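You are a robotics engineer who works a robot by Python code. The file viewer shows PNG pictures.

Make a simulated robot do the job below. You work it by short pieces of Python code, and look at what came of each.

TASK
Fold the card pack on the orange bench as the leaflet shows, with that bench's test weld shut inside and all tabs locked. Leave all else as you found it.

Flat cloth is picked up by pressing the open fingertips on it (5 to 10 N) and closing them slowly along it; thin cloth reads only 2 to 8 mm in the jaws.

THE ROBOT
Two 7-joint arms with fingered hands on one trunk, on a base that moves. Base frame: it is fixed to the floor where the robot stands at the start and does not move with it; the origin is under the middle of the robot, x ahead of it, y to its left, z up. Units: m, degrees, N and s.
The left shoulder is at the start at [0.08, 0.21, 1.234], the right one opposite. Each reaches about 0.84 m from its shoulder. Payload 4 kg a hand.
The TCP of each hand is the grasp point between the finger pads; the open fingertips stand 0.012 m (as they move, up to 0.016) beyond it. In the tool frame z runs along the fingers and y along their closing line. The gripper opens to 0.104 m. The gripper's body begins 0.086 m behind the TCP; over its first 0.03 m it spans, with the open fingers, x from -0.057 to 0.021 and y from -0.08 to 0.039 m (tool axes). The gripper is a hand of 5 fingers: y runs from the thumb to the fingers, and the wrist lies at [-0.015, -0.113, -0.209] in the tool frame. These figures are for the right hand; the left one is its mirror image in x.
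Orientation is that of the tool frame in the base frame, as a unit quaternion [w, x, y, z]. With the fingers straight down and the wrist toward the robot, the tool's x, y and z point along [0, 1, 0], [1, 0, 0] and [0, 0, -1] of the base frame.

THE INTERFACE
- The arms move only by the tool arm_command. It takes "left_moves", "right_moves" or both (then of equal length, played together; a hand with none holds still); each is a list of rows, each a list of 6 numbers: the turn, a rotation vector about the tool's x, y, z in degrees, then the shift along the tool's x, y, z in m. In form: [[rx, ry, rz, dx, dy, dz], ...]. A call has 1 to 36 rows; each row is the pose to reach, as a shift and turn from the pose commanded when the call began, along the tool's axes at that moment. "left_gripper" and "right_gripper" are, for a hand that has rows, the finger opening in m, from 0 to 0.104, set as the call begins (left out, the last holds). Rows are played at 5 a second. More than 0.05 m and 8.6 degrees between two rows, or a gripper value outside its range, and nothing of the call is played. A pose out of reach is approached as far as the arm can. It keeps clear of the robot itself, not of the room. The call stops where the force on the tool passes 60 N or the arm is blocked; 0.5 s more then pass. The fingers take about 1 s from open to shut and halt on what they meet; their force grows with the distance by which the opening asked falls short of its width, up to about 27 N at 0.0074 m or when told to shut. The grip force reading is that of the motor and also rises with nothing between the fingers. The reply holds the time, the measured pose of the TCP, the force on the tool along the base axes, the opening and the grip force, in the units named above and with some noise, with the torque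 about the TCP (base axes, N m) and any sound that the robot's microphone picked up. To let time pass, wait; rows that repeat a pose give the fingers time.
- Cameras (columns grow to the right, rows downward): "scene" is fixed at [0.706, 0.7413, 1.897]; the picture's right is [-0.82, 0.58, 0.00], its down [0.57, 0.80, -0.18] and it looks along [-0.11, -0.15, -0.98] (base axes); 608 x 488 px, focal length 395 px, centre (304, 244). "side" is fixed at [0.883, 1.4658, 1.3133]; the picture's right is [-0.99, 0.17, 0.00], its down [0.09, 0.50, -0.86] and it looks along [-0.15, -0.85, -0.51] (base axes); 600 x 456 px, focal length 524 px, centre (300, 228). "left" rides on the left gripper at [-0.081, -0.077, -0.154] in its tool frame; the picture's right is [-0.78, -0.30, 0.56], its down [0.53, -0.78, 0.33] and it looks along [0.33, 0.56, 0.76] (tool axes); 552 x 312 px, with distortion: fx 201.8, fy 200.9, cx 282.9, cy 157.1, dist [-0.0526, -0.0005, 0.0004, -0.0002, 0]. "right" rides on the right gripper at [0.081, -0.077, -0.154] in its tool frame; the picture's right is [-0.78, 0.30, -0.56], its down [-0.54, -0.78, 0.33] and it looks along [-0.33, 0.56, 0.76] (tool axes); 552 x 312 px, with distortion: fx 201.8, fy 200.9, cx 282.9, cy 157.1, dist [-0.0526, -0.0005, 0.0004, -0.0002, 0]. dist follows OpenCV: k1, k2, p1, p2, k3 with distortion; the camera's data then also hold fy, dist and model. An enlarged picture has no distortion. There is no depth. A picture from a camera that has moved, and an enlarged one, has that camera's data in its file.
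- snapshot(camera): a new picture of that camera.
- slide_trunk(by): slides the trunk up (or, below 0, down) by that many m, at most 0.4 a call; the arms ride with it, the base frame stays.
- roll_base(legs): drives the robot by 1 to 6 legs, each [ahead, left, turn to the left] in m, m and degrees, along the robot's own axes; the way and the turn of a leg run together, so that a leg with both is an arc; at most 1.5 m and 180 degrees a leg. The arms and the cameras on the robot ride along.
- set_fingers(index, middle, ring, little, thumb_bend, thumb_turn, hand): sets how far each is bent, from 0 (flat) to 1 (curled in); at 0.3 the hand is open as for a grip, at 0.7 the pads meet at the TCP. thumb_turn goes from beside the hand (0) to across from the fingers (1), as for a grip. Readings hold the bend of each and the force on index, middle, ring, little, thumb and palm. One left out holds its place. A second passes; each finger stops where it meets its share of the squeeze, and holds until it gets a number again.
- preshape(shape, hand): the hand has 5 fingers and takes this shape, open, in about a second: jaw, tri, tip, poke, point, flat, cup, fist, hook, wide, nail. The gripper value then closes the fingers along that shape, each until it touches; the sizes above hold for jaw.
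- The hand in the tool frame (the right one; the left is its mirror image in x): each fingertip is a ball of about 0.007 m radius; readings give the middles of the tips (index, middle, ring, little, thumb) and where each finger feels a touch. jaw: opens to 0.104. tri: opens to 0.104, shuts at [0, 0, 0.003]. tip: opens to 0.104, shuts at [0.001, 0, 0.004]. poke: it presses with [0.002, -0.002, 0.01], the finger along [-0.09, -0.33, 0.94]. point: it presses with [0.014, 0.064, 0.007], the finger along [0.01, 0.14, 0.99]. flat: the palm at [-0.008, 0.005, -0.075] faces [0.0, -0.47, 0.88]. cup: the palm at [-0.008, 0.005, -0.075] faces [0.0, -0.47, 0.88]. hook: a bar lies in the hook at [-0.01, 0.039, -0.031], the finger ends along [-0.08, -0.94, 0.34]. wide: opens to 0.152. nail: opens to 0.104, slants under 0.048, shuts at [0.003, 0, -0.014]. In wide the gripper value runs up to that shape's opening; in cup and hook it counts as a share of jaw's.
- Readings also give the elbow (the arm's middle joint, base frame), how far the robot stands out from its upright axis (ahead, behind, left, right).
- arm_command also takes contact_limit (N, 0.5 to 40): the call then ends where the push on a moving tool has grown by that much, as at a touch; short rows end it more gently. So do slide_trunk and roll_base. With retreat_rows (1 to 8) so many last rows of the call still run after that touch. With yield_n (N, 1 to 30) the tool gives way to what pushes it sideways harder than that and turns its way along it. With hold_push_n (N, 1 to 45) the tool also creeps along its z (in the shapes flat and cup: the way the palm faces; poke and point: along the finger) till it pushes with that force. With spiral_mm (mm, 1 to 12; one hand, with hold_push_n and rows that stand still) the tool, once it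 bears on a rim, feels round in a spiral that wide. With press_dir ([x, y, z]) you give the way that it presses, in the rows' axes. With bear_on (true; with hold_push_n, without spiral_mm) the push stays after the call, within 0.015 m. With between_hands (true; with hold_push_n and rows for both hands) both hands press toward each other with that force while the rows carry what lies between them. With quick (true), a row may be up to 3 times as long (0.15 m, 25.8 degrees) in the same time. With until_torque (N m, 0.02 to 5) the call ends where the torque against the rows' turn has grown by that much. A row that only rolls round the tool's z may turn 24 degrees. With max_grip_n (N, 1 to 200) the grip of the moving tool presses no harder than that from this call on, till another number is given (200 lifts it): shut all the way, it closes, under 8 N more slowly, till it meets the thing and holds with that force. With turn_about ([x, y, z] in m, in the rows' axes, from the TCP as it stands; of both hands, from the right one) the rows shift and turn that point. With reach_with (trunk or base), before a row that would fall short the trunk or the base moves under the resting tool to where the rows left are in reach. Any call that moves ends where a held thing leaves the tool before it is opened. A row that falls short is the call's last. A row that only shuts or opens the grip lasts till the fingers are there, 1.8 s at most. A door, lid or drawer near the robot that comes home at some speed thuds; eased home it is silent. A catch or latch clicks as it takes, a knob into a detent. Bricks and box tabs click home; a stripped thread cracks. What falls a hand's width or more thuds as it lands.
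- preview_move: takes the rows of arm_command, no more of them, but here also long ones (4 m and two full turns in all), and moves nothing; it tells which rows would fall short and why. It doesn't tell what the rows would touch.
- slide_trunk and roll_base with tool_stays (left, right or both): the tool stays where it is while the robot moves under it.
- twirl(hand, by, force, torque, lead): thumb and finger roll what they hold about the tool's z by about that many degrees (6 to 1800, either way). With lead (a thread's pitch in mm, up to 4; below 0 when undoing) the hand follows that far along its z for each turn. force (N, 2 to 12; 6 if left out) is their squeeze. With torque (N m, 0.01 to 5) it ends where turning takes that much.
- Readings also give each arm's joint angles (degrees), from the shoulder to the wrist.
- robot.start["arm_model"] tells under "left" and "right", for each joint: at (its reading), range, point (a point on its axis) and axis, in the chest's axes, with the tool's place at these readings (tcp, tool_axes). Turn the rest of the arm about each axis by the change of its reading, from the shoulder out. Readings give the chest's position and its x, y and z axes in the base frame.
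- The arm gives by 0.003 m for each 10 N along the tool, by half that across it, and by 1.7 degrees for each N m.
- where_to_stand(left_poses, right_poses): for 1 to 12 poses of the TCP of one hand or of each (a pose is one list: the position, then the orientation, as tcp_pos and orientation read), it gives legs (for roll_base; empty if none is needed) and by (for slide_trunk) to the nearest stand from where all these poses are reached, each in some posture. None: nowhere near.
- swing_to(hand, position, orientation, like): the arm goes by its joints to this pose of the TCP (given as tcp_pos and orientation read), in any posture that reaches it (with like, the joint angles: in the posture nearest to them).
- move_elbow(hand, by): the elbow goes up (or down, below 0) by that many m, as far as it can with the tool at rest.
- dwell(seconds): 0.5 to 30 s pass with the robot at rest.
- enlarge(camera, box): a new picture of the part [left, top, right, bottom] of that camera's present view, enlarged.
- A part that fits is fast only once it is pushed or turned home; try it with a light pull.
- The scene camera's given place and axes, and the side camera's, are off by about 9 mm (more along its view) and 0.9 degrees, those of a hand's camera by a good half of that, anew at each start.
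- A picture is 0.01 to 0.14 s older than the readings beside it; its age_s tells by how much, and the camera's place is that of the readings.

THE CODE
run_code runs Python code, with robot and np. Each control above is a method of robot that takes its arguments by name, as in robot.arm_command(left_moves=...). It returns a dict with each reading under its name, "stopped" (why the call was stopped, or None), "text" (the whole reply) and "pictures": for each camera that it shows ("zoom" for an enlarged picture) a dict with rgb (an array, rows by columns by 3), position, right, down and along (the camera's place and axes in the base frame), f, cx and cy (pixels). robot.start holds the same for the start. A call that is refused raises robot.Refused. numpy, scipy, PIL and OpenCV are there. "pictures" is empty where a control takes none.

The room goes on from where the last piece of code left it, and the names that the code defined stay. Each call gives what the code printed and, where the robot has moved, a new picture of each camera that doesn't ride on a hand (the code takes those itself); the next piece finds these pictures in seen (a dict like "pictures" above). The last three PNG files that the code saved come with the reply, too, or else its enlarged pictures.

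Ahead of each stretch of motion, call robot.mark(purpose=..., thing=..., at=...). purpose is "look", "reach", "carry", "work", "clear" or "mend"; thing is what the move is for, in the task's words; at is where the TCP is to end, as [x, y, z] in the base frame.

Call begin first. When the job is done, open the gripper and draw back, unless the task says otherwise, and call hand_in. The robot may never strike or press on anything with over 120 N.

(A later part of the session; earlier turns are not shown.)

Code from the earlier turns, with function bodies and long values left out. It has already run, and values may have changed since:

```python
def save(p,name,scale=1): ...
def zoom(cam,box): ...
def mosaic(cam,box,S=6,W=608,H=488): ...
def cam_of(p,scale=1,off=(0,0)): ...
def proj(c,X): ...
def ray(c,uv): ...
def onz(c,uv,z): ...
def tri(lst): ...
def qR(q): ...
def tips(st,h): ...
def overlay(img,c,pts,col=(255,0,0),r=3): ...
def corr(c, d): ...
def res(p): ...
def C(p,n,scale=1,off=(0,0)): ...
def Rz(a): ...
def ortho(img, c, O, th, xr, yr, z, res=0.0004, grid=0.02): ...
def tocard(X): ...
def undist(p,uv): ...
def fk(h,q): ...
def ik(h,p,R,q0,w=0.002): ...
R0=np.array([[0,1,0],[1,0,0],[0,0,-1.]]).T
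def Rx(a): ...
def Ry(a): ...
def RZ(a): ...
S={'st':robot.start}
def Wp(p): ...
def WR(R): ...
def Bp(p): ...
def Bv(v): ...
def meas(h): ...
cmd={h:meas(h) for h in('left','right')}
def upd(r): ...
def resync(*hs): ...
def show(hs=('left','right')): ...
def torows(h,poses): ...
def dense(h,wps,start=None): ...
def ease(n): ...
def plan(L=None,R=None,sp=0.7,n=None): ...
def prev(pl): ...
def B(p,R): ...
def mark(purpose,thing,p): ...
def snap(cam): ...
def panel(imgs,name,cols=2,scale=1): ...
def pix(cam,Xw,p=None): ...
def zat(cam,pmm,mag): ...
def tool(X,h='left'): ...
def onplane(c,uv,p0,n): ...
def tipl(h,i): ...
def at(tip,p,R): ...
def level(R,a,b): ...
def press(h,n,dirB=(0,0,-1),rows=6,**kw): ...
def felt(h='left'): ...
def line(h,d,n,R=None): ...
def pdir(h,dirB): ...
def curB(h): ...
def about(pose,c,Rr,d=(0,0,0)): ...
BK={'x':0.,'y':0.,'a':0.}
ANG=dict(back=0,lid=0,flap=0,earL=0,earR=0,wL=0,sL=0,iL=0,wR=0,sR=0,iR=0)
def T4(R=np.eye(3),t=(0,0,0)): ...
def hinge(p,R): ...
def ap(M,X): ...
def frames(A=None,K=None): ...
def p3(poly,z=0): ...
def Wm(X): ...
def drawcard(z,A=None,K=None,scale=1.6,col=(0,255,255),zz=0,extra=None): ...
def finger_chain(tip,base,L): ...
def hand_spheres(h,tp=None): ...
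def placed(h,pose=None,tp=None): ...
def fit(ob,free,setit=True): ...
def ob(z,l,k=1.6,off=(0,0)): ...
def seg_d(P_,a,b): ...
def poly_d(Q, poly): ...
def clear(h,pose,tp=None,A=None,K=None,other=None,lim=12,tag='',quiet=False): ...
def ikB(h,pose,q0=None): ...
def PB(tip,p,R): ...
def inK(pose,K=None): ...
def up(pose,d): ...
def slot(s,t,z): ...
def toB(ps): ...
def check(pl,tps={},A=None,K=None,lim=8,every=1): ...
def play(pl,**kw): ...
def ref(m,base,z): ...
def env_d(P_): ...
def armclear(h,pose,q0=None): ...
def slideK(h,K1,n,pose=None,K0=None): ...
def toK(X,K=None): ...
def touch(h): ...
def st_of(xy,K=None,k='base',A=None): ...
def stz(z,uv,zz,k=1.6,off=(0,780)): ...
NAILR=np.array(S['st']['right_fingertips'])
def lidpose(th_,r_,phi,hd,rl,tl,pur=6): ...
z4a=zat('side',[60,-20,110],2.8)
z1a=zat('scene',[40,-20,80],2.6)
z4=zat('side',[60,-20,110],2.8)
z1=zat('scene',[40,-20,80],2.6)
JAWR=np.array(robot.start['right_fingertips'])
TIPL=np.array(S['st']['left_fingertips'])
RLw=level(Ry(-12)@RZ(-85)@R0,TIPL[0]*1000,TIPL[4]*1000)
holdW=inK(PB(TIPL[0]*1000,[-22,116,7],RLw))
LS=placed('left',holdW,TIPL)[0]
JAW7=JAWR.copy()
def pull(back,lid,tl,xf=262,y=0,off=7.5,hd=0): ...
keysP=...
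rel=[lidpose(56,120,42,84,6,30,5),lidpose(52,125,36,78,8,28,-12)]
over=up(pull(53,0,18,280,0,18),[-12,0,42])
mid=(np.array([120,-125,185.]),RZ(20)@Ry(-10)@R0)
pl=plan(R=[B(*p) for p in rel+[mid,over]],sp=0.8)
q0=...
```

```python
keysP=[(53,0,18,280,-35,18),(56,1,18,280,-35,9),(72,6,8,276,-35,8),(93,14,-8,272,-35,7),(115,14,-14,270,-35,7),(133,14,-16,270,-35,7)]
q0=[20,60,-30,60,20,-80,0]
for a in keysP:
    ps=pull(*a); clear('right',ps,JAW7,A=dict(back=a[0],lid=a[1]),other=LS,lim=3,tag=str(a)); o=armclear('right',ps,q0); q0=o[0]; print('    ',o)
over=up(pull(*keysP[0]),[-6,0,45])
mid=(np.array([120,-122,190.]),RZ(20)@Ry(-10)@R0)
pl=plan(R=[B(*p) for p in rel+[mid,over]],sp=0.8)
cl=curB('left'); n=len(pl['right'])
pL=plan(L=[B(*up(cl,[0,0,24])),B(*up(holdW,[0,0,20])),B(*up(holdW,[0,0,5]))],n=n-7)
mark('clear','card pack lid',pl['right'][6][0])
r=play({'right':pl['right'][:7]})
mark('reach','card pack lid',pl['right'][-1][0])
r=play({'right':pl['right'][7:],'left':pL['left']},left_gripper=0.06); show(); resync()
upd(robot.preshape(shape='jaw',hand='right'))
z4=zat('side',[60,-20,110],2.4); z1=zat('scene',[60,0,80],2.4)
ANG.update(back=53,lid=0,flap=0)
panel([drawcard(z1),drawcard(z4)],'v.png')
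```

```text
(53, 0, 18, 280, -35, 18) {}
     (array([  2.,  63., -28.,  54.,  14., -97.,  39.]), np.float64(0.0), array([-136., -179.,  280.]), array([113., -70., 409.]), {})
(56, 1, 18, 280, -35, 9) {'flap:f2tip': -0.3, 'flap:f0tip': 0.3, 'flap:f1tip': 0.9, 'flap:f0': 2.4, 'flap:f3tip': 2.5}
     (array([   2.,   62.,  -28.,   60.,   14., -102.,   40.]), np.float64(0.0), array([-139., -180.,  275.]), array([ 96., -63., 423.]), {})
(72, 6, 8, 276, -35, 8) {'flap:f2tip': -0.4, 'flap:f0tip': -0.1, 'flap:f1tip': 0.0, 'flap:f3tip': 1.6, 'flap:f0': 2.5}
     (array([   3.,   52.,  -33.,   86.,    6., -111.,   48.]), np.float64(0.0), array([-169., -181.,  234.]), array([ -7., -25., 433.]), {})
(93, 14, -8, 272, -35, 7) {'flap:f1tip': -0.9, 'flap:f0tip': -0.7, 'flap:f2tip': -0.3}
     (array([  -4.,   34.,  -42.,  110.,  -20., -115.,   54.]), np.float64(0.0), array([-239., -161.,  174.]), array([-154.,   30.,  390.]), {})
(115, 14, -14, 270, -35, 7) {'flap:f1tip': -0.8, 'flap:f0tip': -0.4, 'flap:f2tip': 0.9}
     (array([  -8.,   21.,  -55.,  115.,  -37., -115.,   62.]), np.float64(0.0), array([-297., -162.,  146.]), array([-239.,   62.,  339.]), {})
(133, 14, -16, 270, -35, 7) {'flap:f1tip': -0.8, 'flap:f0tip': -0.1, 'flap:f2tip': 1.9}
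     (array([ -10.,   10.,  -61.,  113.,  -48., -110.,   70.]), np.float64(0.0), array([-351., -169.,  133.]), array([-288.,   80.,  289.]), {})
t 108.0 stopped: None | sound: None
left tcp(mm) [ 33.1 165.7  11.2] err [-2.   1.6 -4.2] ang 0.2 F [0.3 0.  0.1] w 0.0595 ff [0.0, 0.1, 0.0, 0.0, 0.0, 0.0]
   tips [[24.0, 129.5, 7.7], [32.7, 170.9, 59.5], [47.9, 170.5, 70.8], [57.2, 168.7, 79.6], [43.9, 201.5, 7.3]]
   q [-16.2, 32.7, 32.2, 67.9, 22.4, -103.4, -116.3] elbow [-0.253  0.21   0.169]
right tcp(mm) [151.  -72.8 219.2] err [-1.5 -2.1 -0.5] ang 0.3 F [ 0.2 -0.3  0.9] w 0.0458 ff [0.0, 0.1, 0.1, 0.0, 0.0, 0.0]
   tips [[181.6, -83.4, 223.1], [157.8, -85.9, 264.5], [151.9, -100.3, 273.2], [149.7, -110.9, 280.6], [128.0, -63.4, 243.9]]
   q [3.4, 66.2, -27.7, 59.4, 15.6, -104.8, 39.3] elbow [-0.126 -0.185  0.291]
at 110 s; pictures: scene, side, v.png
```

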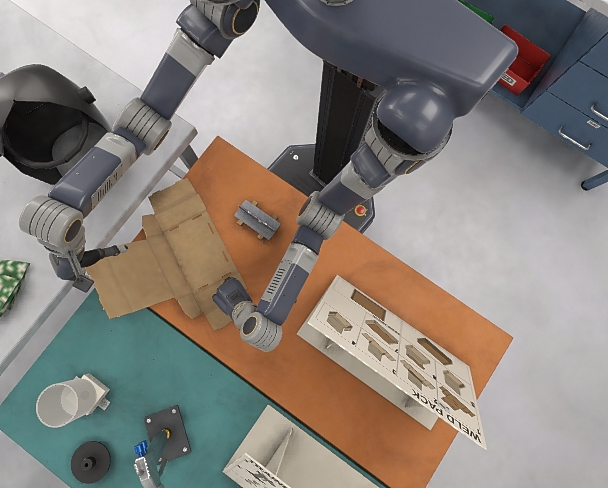

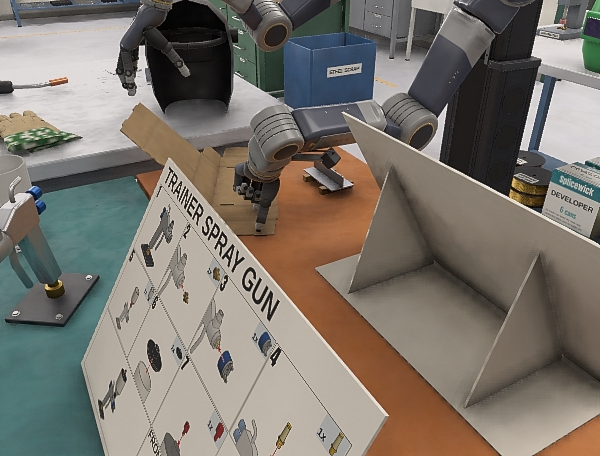

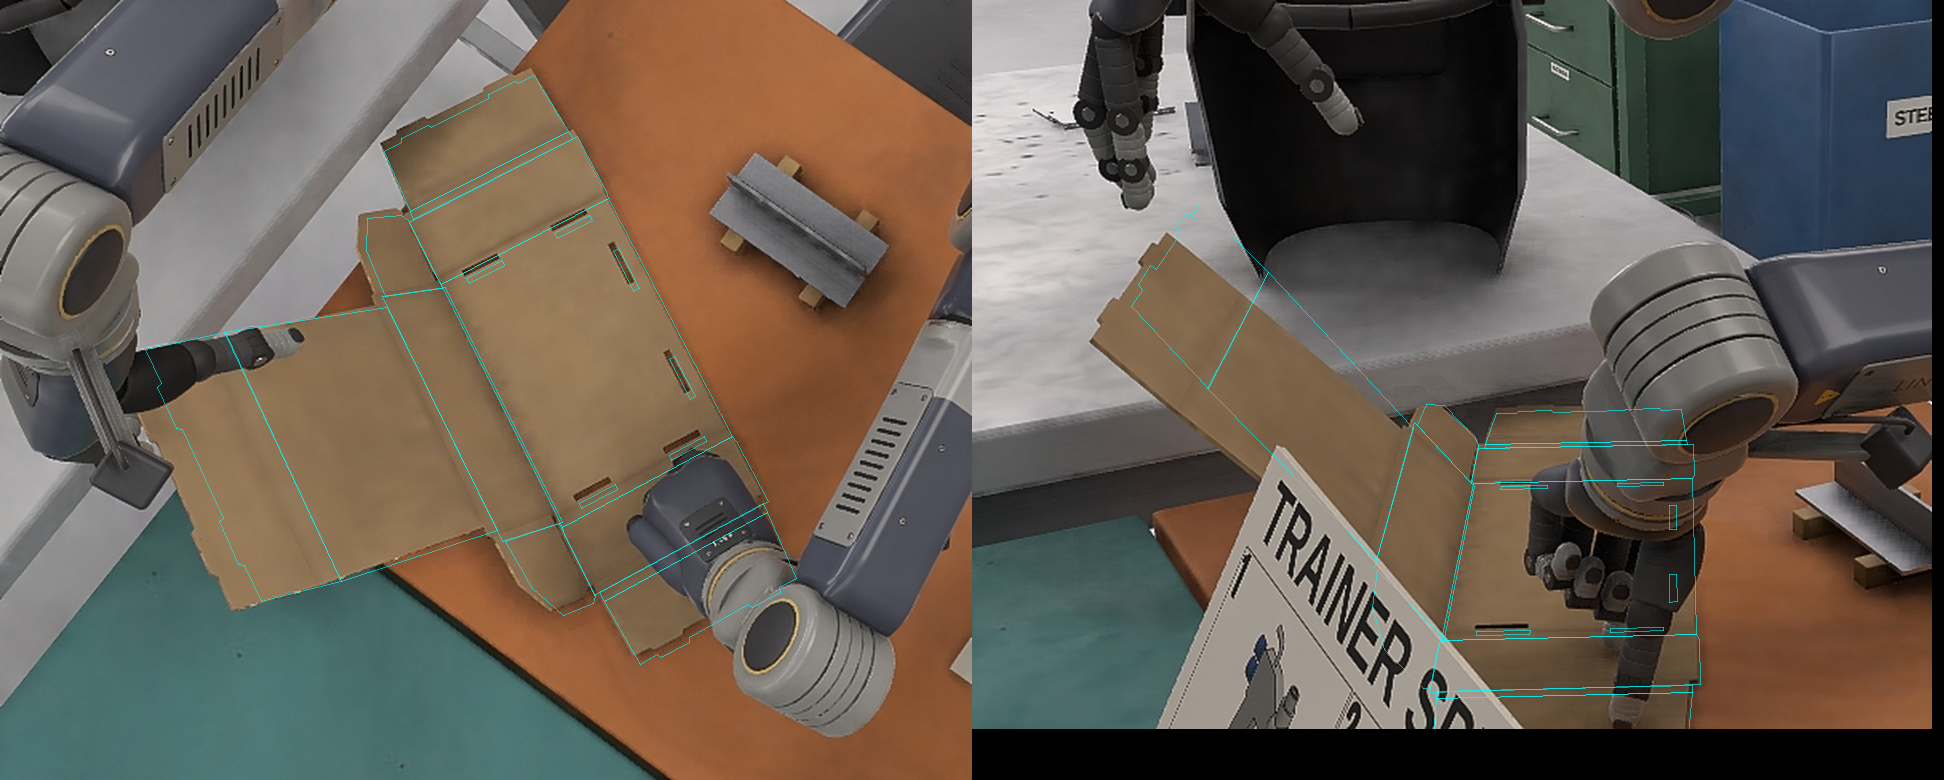

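```python
fit(ob(z4,[((1168,233),'flap',(291,-84.2)),((1091,340),'flap',(291,84.2))],off=(972,0))+ob(z1,[((232,609),'flap',(291,84.2)),((381,142),'iR',(60.6,-209)),((531,69),'iR',(-60.6,-209)),((640,656),'iL',(60.6,209)),((552,610),'earL',(101.6,157)),((620,262),'base',(-54.4,-45)),((677,371),'base',(-54.4,45)),((592,489),'base',(35.1,92))]),['x','y','a','back','lid'])
print(toK(Bp(tips(S['st'],'left'))[[0,4]]*1000))
mark('work','card pack',cmd['left'][0]-[0,0,0.003])
ps=line('left',[0,0,-4],2); ps+=[ps[-1]]*4
r=play({'left':ps},hold_push_n=14,press_dir=pdir('left',(0,0,-1)),bear_on=True); show(['left'])
b0=ANG['back']
keysP=[(b0,0,22,284,-35,20),(b0+3,1,22,281,-35,10),(60,4,15,278,-35,8.5),(72,6,8,276,-35,8),(93,12,-8,272,-35,7),(115,14,-15,270,-35,7),(135,14,-18,270,-35,7)]
LS=placed('left')[0]
for a in keysP: clear('right',pull(*a),JAW7,A=dict(back=a[0],lid=a[1]),other=LS,lim=3,tag=str(a))
pl=plan(R=[B(*pull(*a)) for a in keysP],sp=0.55); print(len(pl['right'])); prev(pl)
```

```text
{'x': np.float64(4.1), 'y': np.float64(5.1), 'a': np.float64(-20.7), 'back': np.float64(44.1), 'lid': np.float64(1.8)} res [-0.6  0.5  1.   0.2  1.4  0.6 -0.2  0.6 -0.1 -0.6 -3.7 -0.1  0.3 -0.1  0.8  0.2  0.1 -0.3  0.6 -0.2]
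[[-25.22   123.3905   7.6676]
 [-32.0035 197.8838   7.2579]]
t 112.5 stopped: None | sound: None
left tcp(mm) [ 34.6 166.4   9.4] err [-1.   0.6  7. ] ang 0.5 F [-2.1  1.1 14. ] w 0.0613 ff [4.0, 0.1, 0.0, 0.1, 10.0, 0.1]
   tips [[25.5, 130.1, 5.6], [34.0, 171.2, 57.7], [49.0, 170.8, 69.1], [58.3, 168.8, 78.0], [45.5, 202.2, 5.8]]
   q [-16.1, 32.7, 31.8, 67.7, 22.3, -102.8, -116.3] elbow [-0.253  0.21   0.169]
(np.float64(44.06814974369823), 0, 22, 284, -35, 20) {}
(np.float64(47.06814974369823), 1, 22, 281, -35, 10) {'flap:f2tip': 1.5, 'flap:f0tip': 1.7}
(60, 4, 15, 278, -35, 8.5) {'flap:f2tip': 0.7, 'flap:f0tip': 1.3, 'flap:f1tip': 1.5, 'flap:f3tip': 2.3, 'flap:f0': 3.0}
(72, 6, 8, 276, -35, 8) {'flap:f2tip': 0.7, 'flap:f0tip': 0.9, 'flap:f1tip': 1.0, 'flap:f3tip': 2.7}
(93, 12, -8, 272, -35, 7) {'flap:f1tip': -0.0, 'flap:f0tip': 0.1, 'flap:f2tip': 0.5}
(115, 14, -15, 270, -35, 7) {'flap:f1tip': 0.0, 'flap:f0tip': 0.4, 'flap:f2tip': 1.7}
(135, 14, -18, 270, -35, 7) {'flap:f1tip': -0.0, 'flap:f0tip': 0.7, 'flap:f2tip': 2.8}
19
every row is in reach
right fingertips at the last pose, as now bent (base frame): [[0.742, 0.428, 0.932], [0.742, 0.411, 0.932], [0.739, 0.395, 0.935], [0.729, 0.381, 0.952], [0.63, 0.435, 0.898]]
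at 113 s; pictures: scene, side
```

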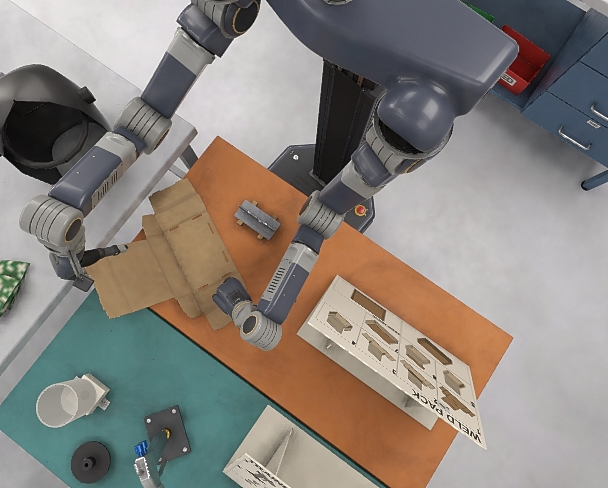

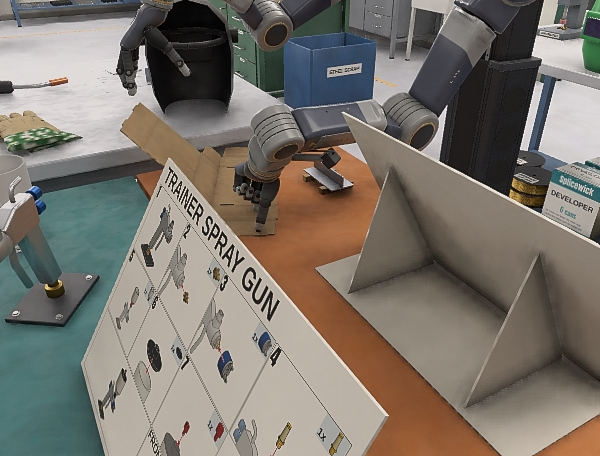

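```python
keysP=[(b0,0,22,284,-35,20,0),(b0+3,1,22,281,-35,10,0),(60,4,15,278,-35,8.5,0),(72,6,8,276,-35,8,0),(93,12,-8,272,-35,8,6),(115,14,-15,270,-35,8.5,12),(135,14,-18,270,-35,8.5,15)]
pl=plan(R=[B(*pull(*a)) for a in keysP],sp=0.5)
mark('work','card pack back wall',pl['right'][-1][0])
r=play(pl,right_gripper=0.07); show(); touch('right')
ANG.update(back=135,lid=14)
z4=zat('side',[0,-20,90],2.4); z1=zat('scene',[0,0,60],2.4)
panel([drawcard(z1),drawcard(z4),drawcard(zat('left',[0,0,60],1))],'v.png')
```

```text
t 118.2 stopped: None | sound: None
left tcp(mm) [ 33.7 165.5  10.4] err [-2.  -0.3  8. ] ang 0.5 F [ 1.1  0.7 13.4] w 0.0616 ff [6.4, 0.1, 0.0, 0.0, 7.2, 0.1]
   tips [[25.1, 128.2, 5.8], [32.9, 170.6, 58.7], [47.9, 170.2, 70.1], [57.1, 168.2, 79.0], [44.7, 201.9, 8.6]]
   q [-15.8, 33.0, 31.8, 67.0, 22.4, -102.7, -116.8] elbow [-0.253  0.212  0.169]
right tcp(mm) [-139.    22.2  114.4] err [-2.   1.2  1.1] ang 0.1 F [ 0.   0.1 -0.6] w 0.0721 ff [0.1, 0.1, 0.1, 0.0, 0.0, 0.1]
   tips [[-97.7, 23.9, 124.0], [-99.0, 7.4, 124.2], [-100.4, -8.6, 127.3], [-105.6, -24.8, 140.8], [-178.6, 26.4, 97.9]]
   q [47.6, 18.6, -124.2, 123.3, -40.4, -102.1, 71.9] elbow [-0.336 -0.245  0.147]
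   right_torque: [0.0, 0.03, -0.02]
   right_fingertips: [[0.0058, 0.0419, 0.0035], [-0.0107, 0.0423, 0.0034], [-0.0268, 0.0435, 0.0005], [-0.0434, 0.0443, -0.0135], [0.0003, -0.0429, 0.0033]]
at 118 s; pictures: scene, side, v.png
```

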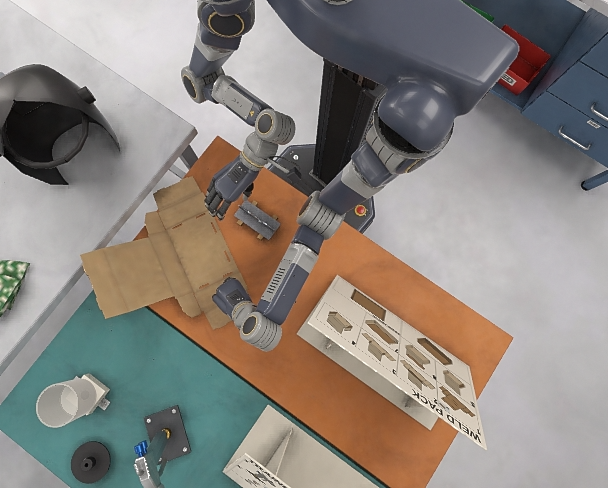

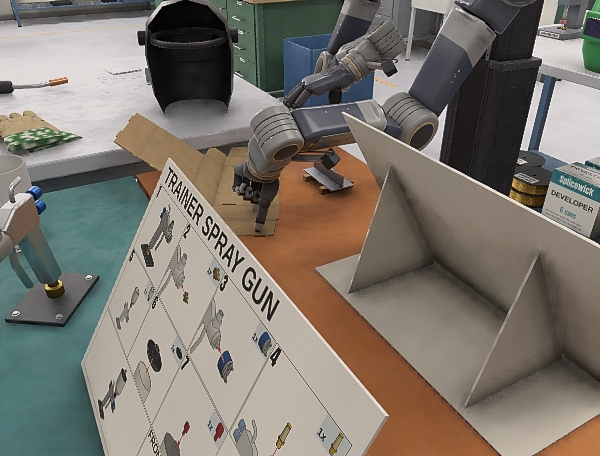

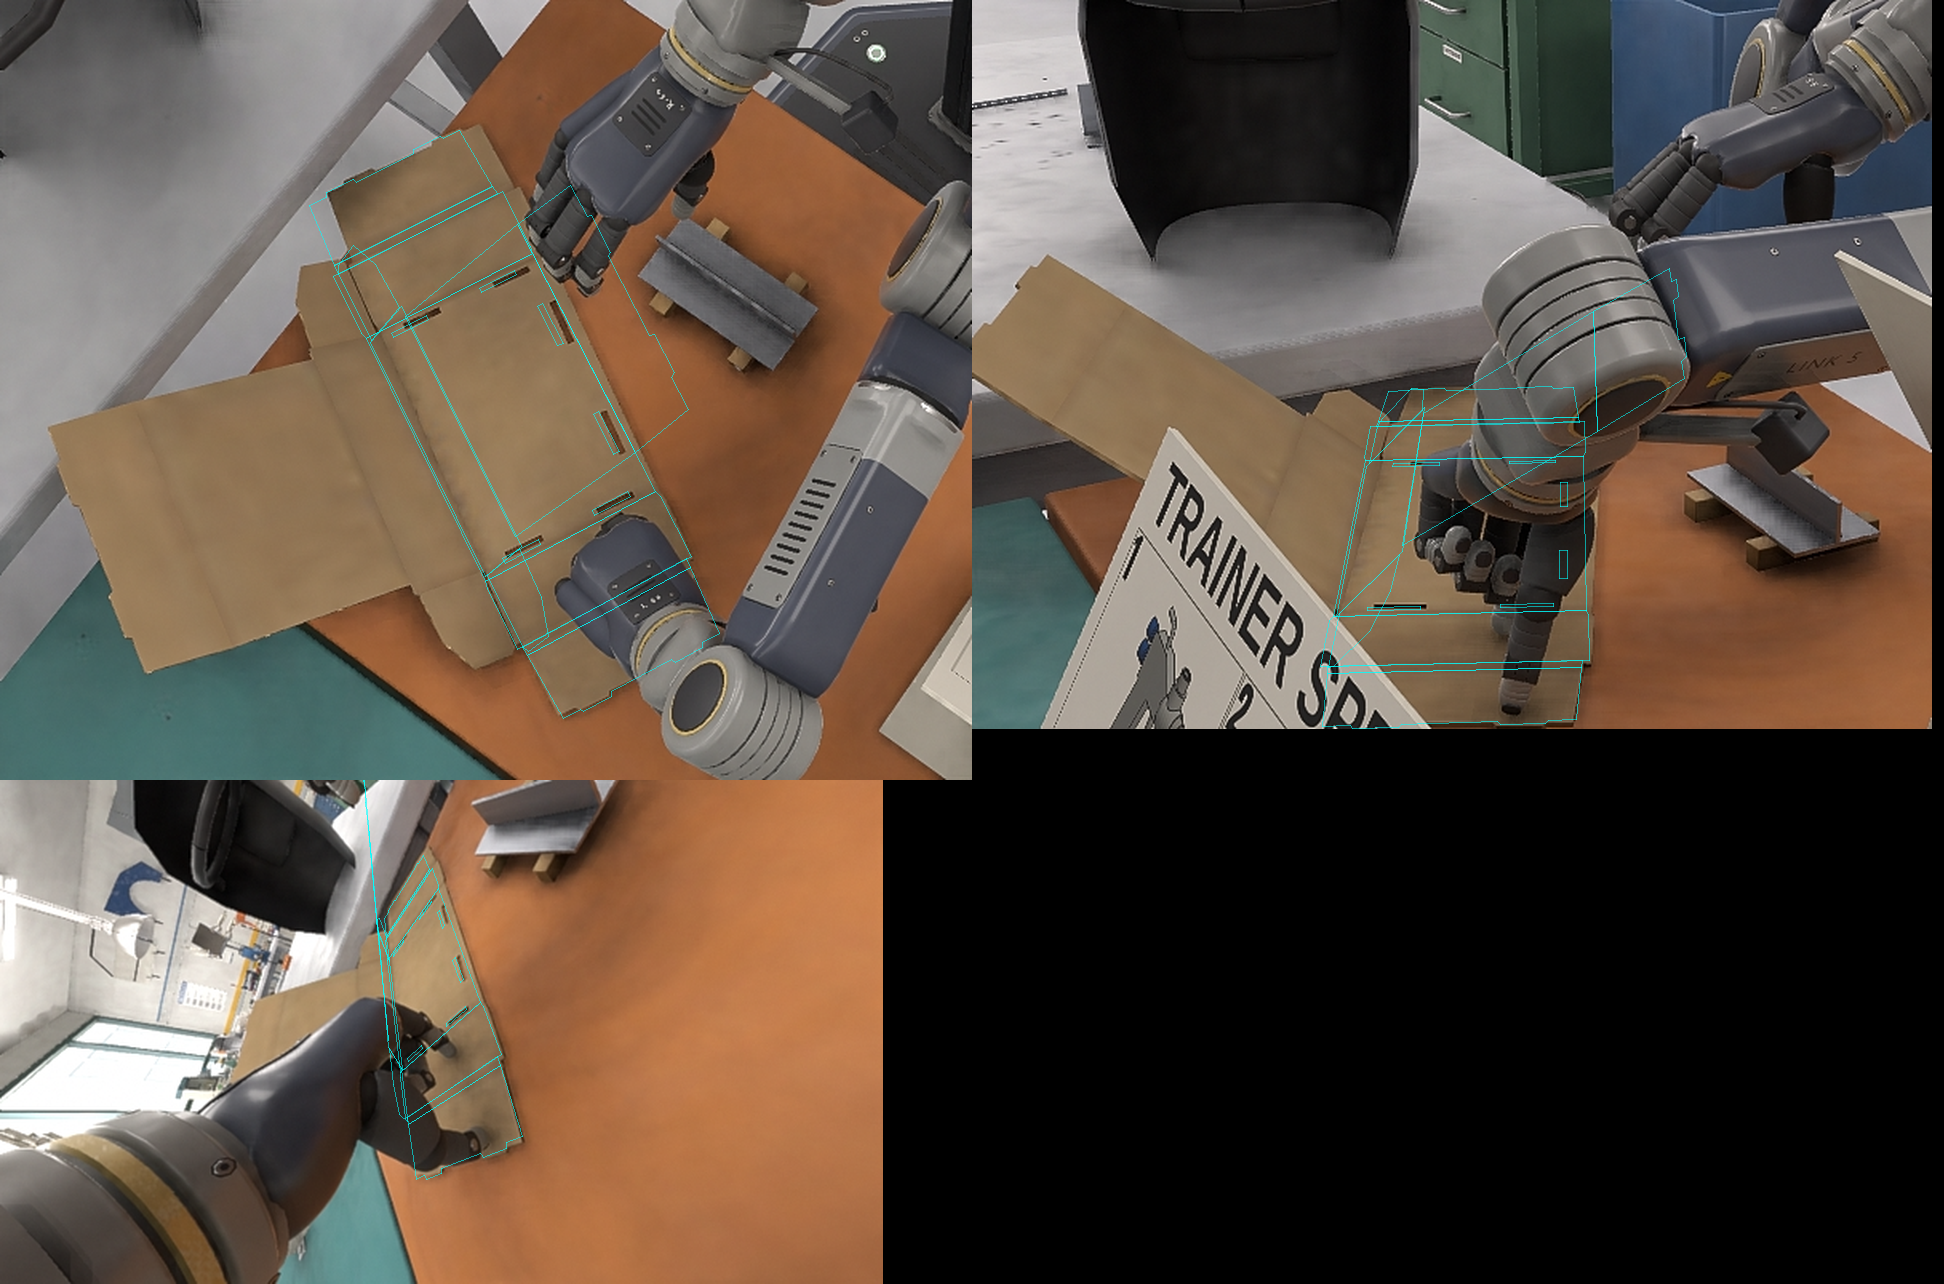

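```python
fit(ob(z4,[((1049,254),'flap',(291,-84.2))],off=(972,0))+ob(z1,[((146,672),'flap',(291,84.2)),((49,428),'flap',(291,-84.2)),((325,194),'iR',(60.6,-209)),((481,124),'iR',(-60.6,-209)),((563,717),'iL',(60.6,209)),((476,668),'earL',(101.6,157)),((561,320),'base',(-54.4,-45)),((613,431),'base',(-54.4,45)),((522,546),'base',(35.1,92))]),['x','y','a','back','lid'])
a=zat('side',[200,-60,100],4)
upd(robot.dwell(seconds=4))
b=zat('side',[200,-60,100],4)
panel([drawcard(a),drawcard(b)],'v.png')
```

```text
{'x': np.float64(-2.3), 'y': np.float64(6.9), 'a': np.float64(-22.8), 'back': np.float64(35.7), 'lid': np.float64(1.4)} res [-0.7  0.1  1.1  0.5 -0.3 -1.1  0.8 -0.4 -1.5 -0.1 -2.2 -1.1  0.4  0.5  0.3  0.8  0.1  0.3  1.7  0.3]
at 122 s; pictures: scene, side, v.png
```

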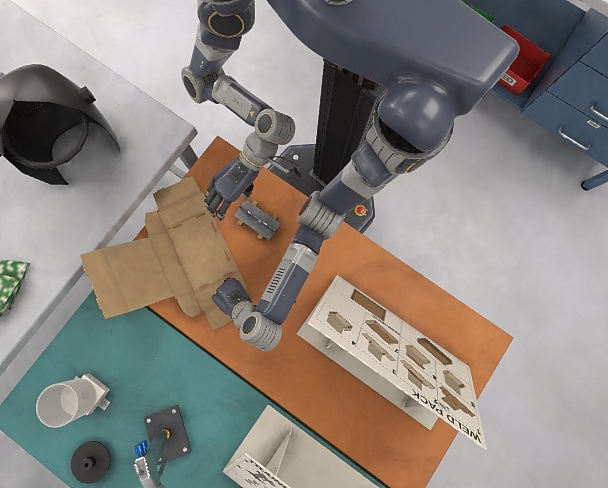

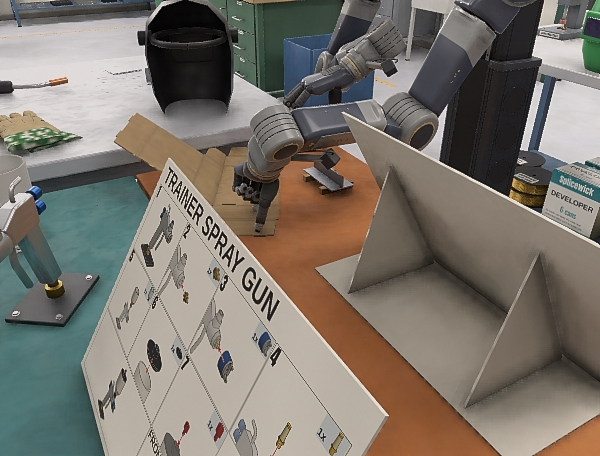

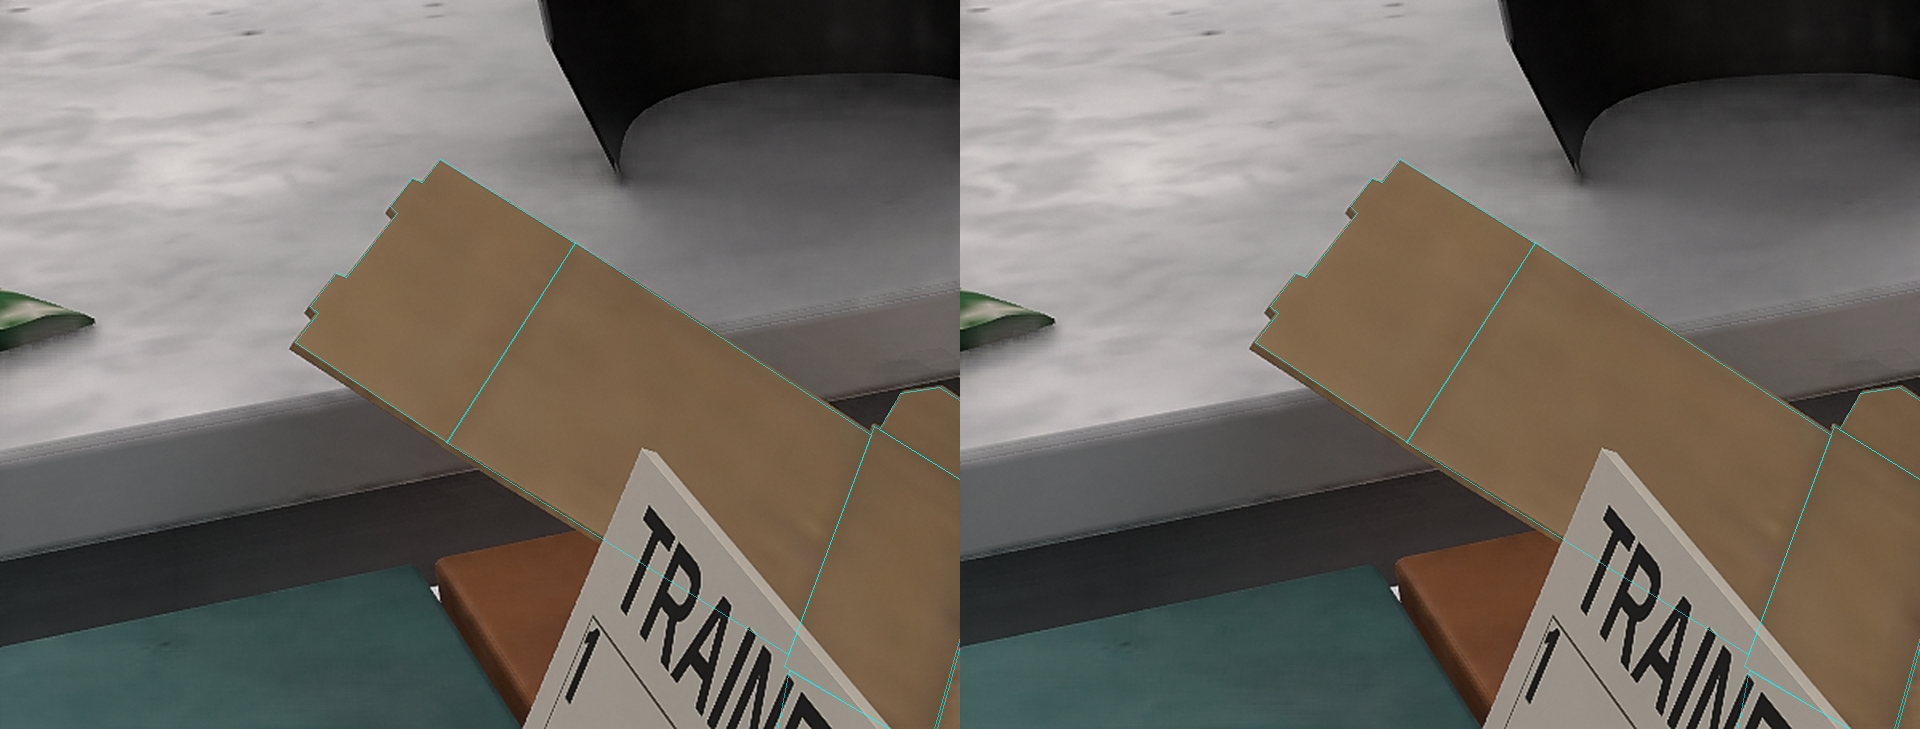

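```python
print('old approach'); 
JAW7=np.array(S['st']['right_fingertips']); b0=ANG['back']; l0=ANG['lid']
def nudge(pose,d): return (pose[0]+RZ(BK['a'])@np.array(d,float),pose[1])
k0=pull(b0,l0,24,287,-20,24)
app=[nudge(pull(75,0,0,300,-25,0,8),[0,0,-10]),nudge(k0,[4,0,48]),k0,pull(b0+2,l0,24,281,-20,11)]
keysP=[(50,3,22,279,-22,8.5,0),(62,5,16,277,-25,8,0),(78,8,6,274,-30,8,0)]
pl=plan(R=[B(*p) for p in app],sp=0.75); check(pl,{'right':JAW7},lim=15)
pl2=plan(R=[B(*p) for p in app]+[B(*pull(*a)) for a in keysP],sp=0.6); prev(pl2); print(len(pl2['right']))
LS=placed('left')[0]
for a in keysP: clear('right',pull(*a),JAW7,A=dict(back=a[0],lid=a[1]),other=LS,lim=3,tag=str(a))
print(armclear('right',k0,[2,63,-28,54,14,-97,39]))
```

```text
old approach
rows 15 [('r flap:f0tip', (-6.1, 14)), ('r flap:f2tip', (-5.5, 14)), ('r flap:f3tip', (-4.1, 14)), ('r flap:f1tip', (-3.5, 14)), ('r flap:f0', (-1.4, 14)), ('r flap:f2', (-0.9, 14)), ('r flap:f1', (0.4, 14)), ('r flap:f3', (9.1, 13))]
every row is in reach
right fingertips at the last pose, as now bent (base frame): [[0.913, 0.408, 1.009], [0.91, 0.391, 1.01], [0.909, 0.375, 1.013], [0.91, 0.359, 1.025], [0.828, 0.415, 1.019]]
23
(50, 3, 22, 279, -22, 8.5, 0) {'flap:f3tip': -0.7, 'flap:f0tip': 0.9, 'flap:f1tip': 1.5, 'flap:f0': 1.6, 'flap:f2tip': 1.9}
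(62, 5, 16, 277, -25, 8, 0) {'flap:f0tip': 0.6, 'flap:f3tip': 0.9, 'flap:f1tip': 1.0, 'flap:f2tip': 1.8, 'flap:f0': 2.5}
(78, 8, 6, 274, -30, 8, 0) {'flap:f0tip': 0.6, 'flap:f1tip': 1.0, 'flap:f2tip': 2.3, 'flap:f3tip': 2.6}
(array([ -1.,  72., -25.,  25.,  17., -85.,  34.]), np.float64(0.0), array([-114., -162.,  322.]), array([175., -94., 368.]), {})
at 122 s; pictures: scene, side
```

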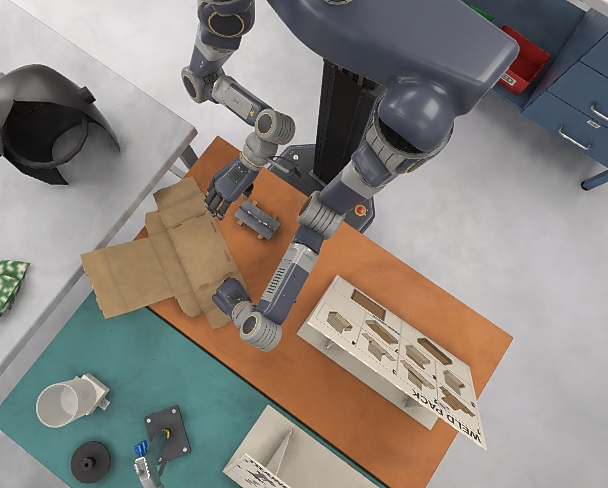

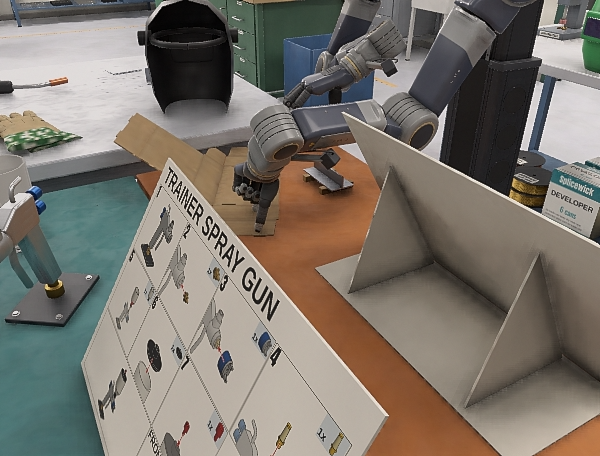

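```python
k0=pull(b0,l0,24,290,-20,26)
app=[nudge(pull(75,0,0,300,-25,0,8),[0,0,-10]),nudge(k0,[2,0,55]),k0]
pl=plan(R=[B(*p) for p in app],sp=0.75); check(pl,{'right':JAW7},lim=15)
mark('mend','card pack lid',pl['right'][-1][0])
r=play(pl); show(['right']); clear('right',None,lim=15)
a=zat('side',[200,-60,130],3); 
panel([drawcard(a,extra=placed('right')[0][14:])],'v.png')
```

```text
rows 14 [('r flap:f0tip', (9.7, 12)), ('r flap:f2tip', (9.8, 12)), ('r flap:f1tip', (10.1, 12)), ('r flap:f3tip', (14.2, 13))]
t 126.0 stopped: None | sound: None
right tcp(mm) [200.2 -87.4 131.9] err [-1.   1.5  0.8] ang 0.2 F [0.7 0.2 0.9] w 0.0721 ff [0.0, 0.1, 0.1, 0.0, 0.1, 0.0]
   tips [[236.3, -96.4, 111.5], [230.3, -111.8, 111.5], [226.1, -127.5, 113.7], [225.6, -145.3, 126.2], [163.0, -71.3, 146.4]]
   q [0.6, 73.0, -32.0, 26.3, 23.0, -85.2, 35.8] elbow [-0.109 -0.172  0.321]
 {'flap:f3tip': 12.6, 'flap:f3': 14.4}
at 126 s; pictures: scene, side, v.png
```

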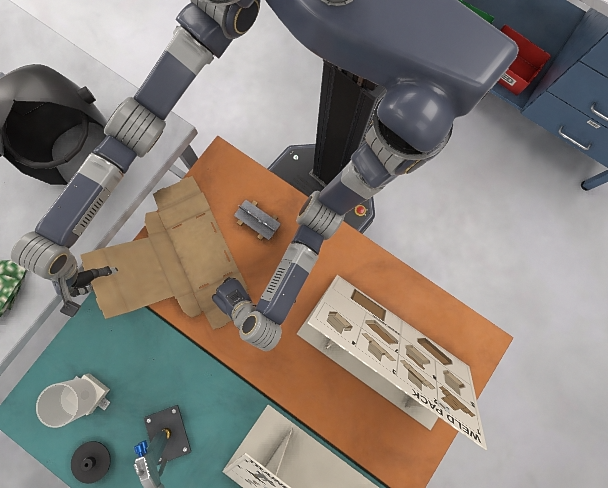

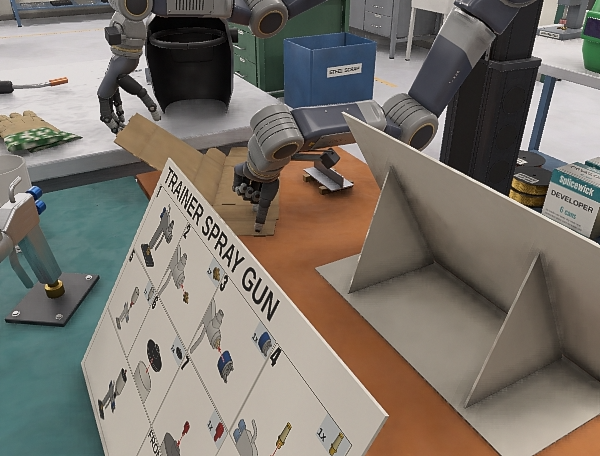

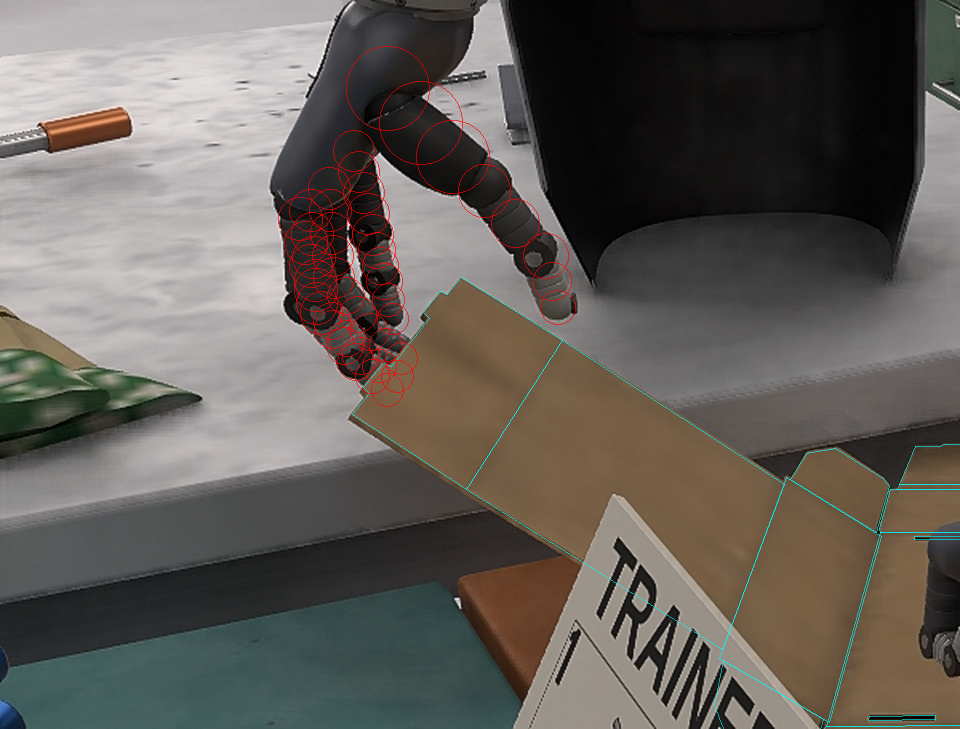

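```python
keysP=[(b0+2,l0,24,280,-20,10,0),(50,3,22,277,-22,8.5,0),(62,5,16,274,-25,8,0),(78,8,6,271,-28,8,0),(93,13,-8,269,-30,8,6)]
pl=plan(R=[B(*pull(*a)) for a in keysP],sp=0.45)
mark('work','card pack back wall',pl['right'][-1][0])
r=play(pl); show(); touch('right')
ANG.update(back=93,lid=13)
z4=zat('side',[30,-20,110],2.4); z1=zat('scene',[0,0,60],2.4)
panel([drawcard(z1),drawcard(z4)],'v.png')
```

```text
t 130.2 stopped: None | sound: None
left tcp(mm) [ 35.3 165.9  10.1] err [-0.3  0.1  7.7] ang 0.7 F [ 1.1  0.2 12.1] w 0.0602 ff [3.4, 0.1, 0.0, 0.0, 9.5, 0.0]
   tips [[26.0, 128.8, 6.0], [34.5, 170.7, 58.4], [49.6, 170.2, 69.8], [58.8, 168.2, 78.8], [46.0, 201.6, 6.6]]
   q [-16.0, 32.9, 31.6, 67.4, 22.3, -102.8, -116.4] elbow [-0.251  0.212  0.17 ]
right tcp(mm) [-23.4  -9.6 194.9] err [-1.   0.9 -0.5] ang 0.1 F [ 1.4 -1.   1. ] w 0.0715 ff [0.8, 0.1, 0.1, 0.1, 0.1, 0.1]
   tips [[17.5, -16.1, 196.9], [14.1, -32.1, 197.4], [10.2, -47.7, 200.4], [5.9, -62.4, 214.2], [-63.5, 2.9, 185.7]]
   q [18.3, 56.5, -77.1, 114.5, 12.7, -115.5, 81.4] elbow [-0.166 -0.256  0.259]
   right_torque: [0.01, -0.01, -0.03]
   right_fingertips: [[0.0056, 0.0409, 0.0036], [-0.0107, 0.0423, 0.0034], [-0.0268, 0.0435, 0.0005], [-0.0421, 0.0456, -0.0131], [0.0003, -0.0429, 0.0033]]
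   right_touch: [[0.006, 0.0353, 0.0052], -, -, -, -]
at 130 s; pictures: scene, side, v.png
```

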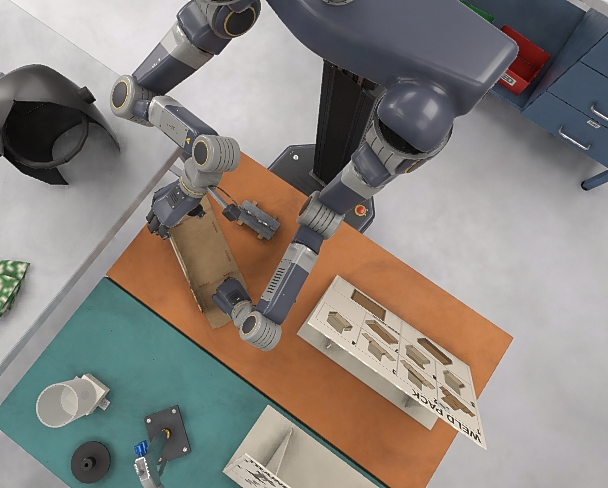

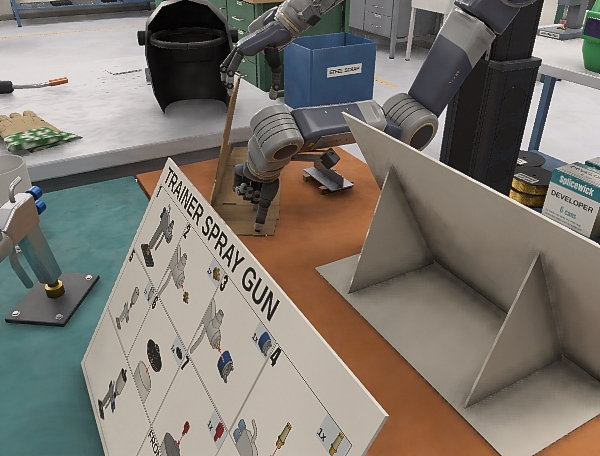

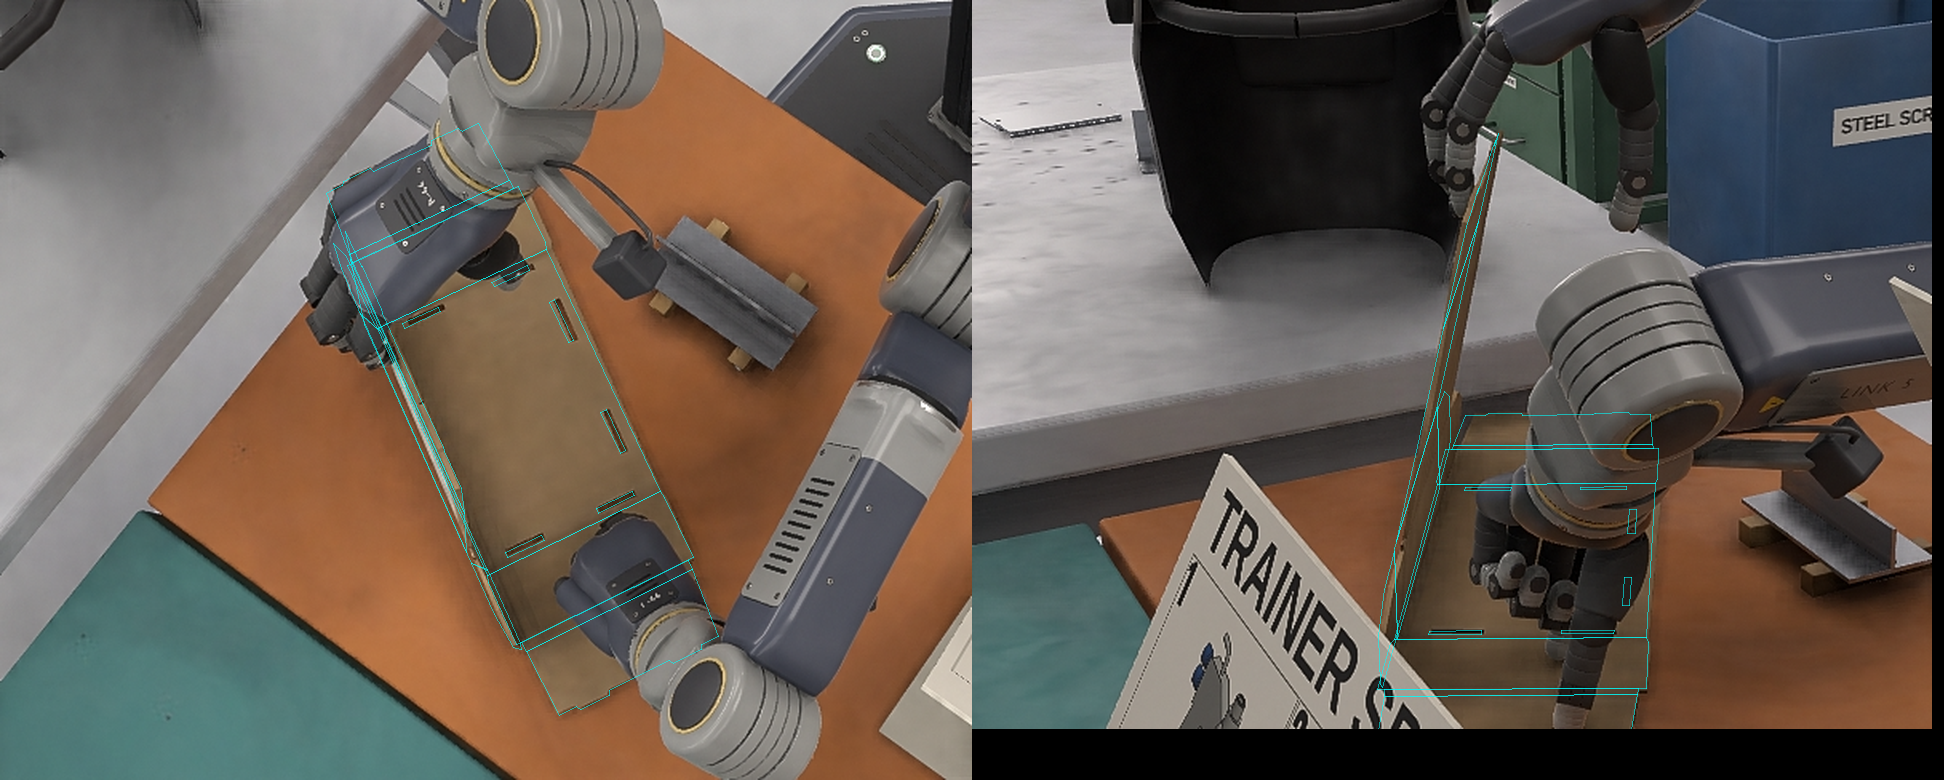

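```python
keysP=[(118,9,-15,269,-32,8.5,11),(138,9,-18,269,-35,8.5,15)]
pl=plan(R=[B(*pull(*a)) for a in keysP],sp=0.45)
mark('work','card pack back wall',pl['right'][-1][0])
r=play(pl); show(); touch('right')
ANG.update(back=138,lid=9)
z4=zat('side',[0,-20,90],2.4); z1=zat('scene',[0,0,60],2.4)
panel([drawcard(z1),drawcard(z4),drawcard(zat('left',[0,0,60],1))],'v.png')
```

```text
t 132.5 stopped: None | sound: None
left tcp(mm) [ 34.9 166.3  10.6] err [-0.8  0.5  8.2] ang 0.5 F [-1.   3.3 15.5] w 0.0577 ff [7.3, 0.0, 0.0, 0.0, 8.2, 0.1]
   tips [[26.4, 132.3, 7.0], [34.1, 171.5, 58.9], [49.2, 171.1, 70.3], [58.4, 169.1, 79.2], [45.2, 201.2, 6.8]]
   q [-15.9, 33.0, 31.7, 67.7, 22.5, -103.2, -116.4] elbow [-0.251  0.209  0.166]
right tcp(mm) [-140.6   29.   115. ] err [0.3 2.2 1. ] ang 0.3 F [1.  0.3 0.2] w 0.0714 ff [1.1, 0.0, 0.0, 0.0, 0.1, 0.0]
   tips [[-97.9, 30.0, 123.7], [-101.3, 12.7, 124.8], [-103.3, -3.3, 127.9], [-107.6, -18.1, 141.5], [-180.0, 34.9, 98.6]]
   q [-5.0, 77.1, -123.3, 122.0, 27.7, -115.6, 142.2] elbow [-0.094 -0.15   0.37 ]
   right_torque: [0.01, 0.0, 0.03]
   right_fingertips: [[0.0069, 0.0428, 0.0046], [-0.0107, 0.0423, 0.0034], [-0.0268, 0.0435, 0.0005], [-0.0421, 0.0456, -0.0131], [0.0003, -0.0429, 0.0033]]
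   right_touch: [[0.0079, 0.0374, 0.0083], -, -, -, -]
at 133 s; pictures: scene, side, v.png
```

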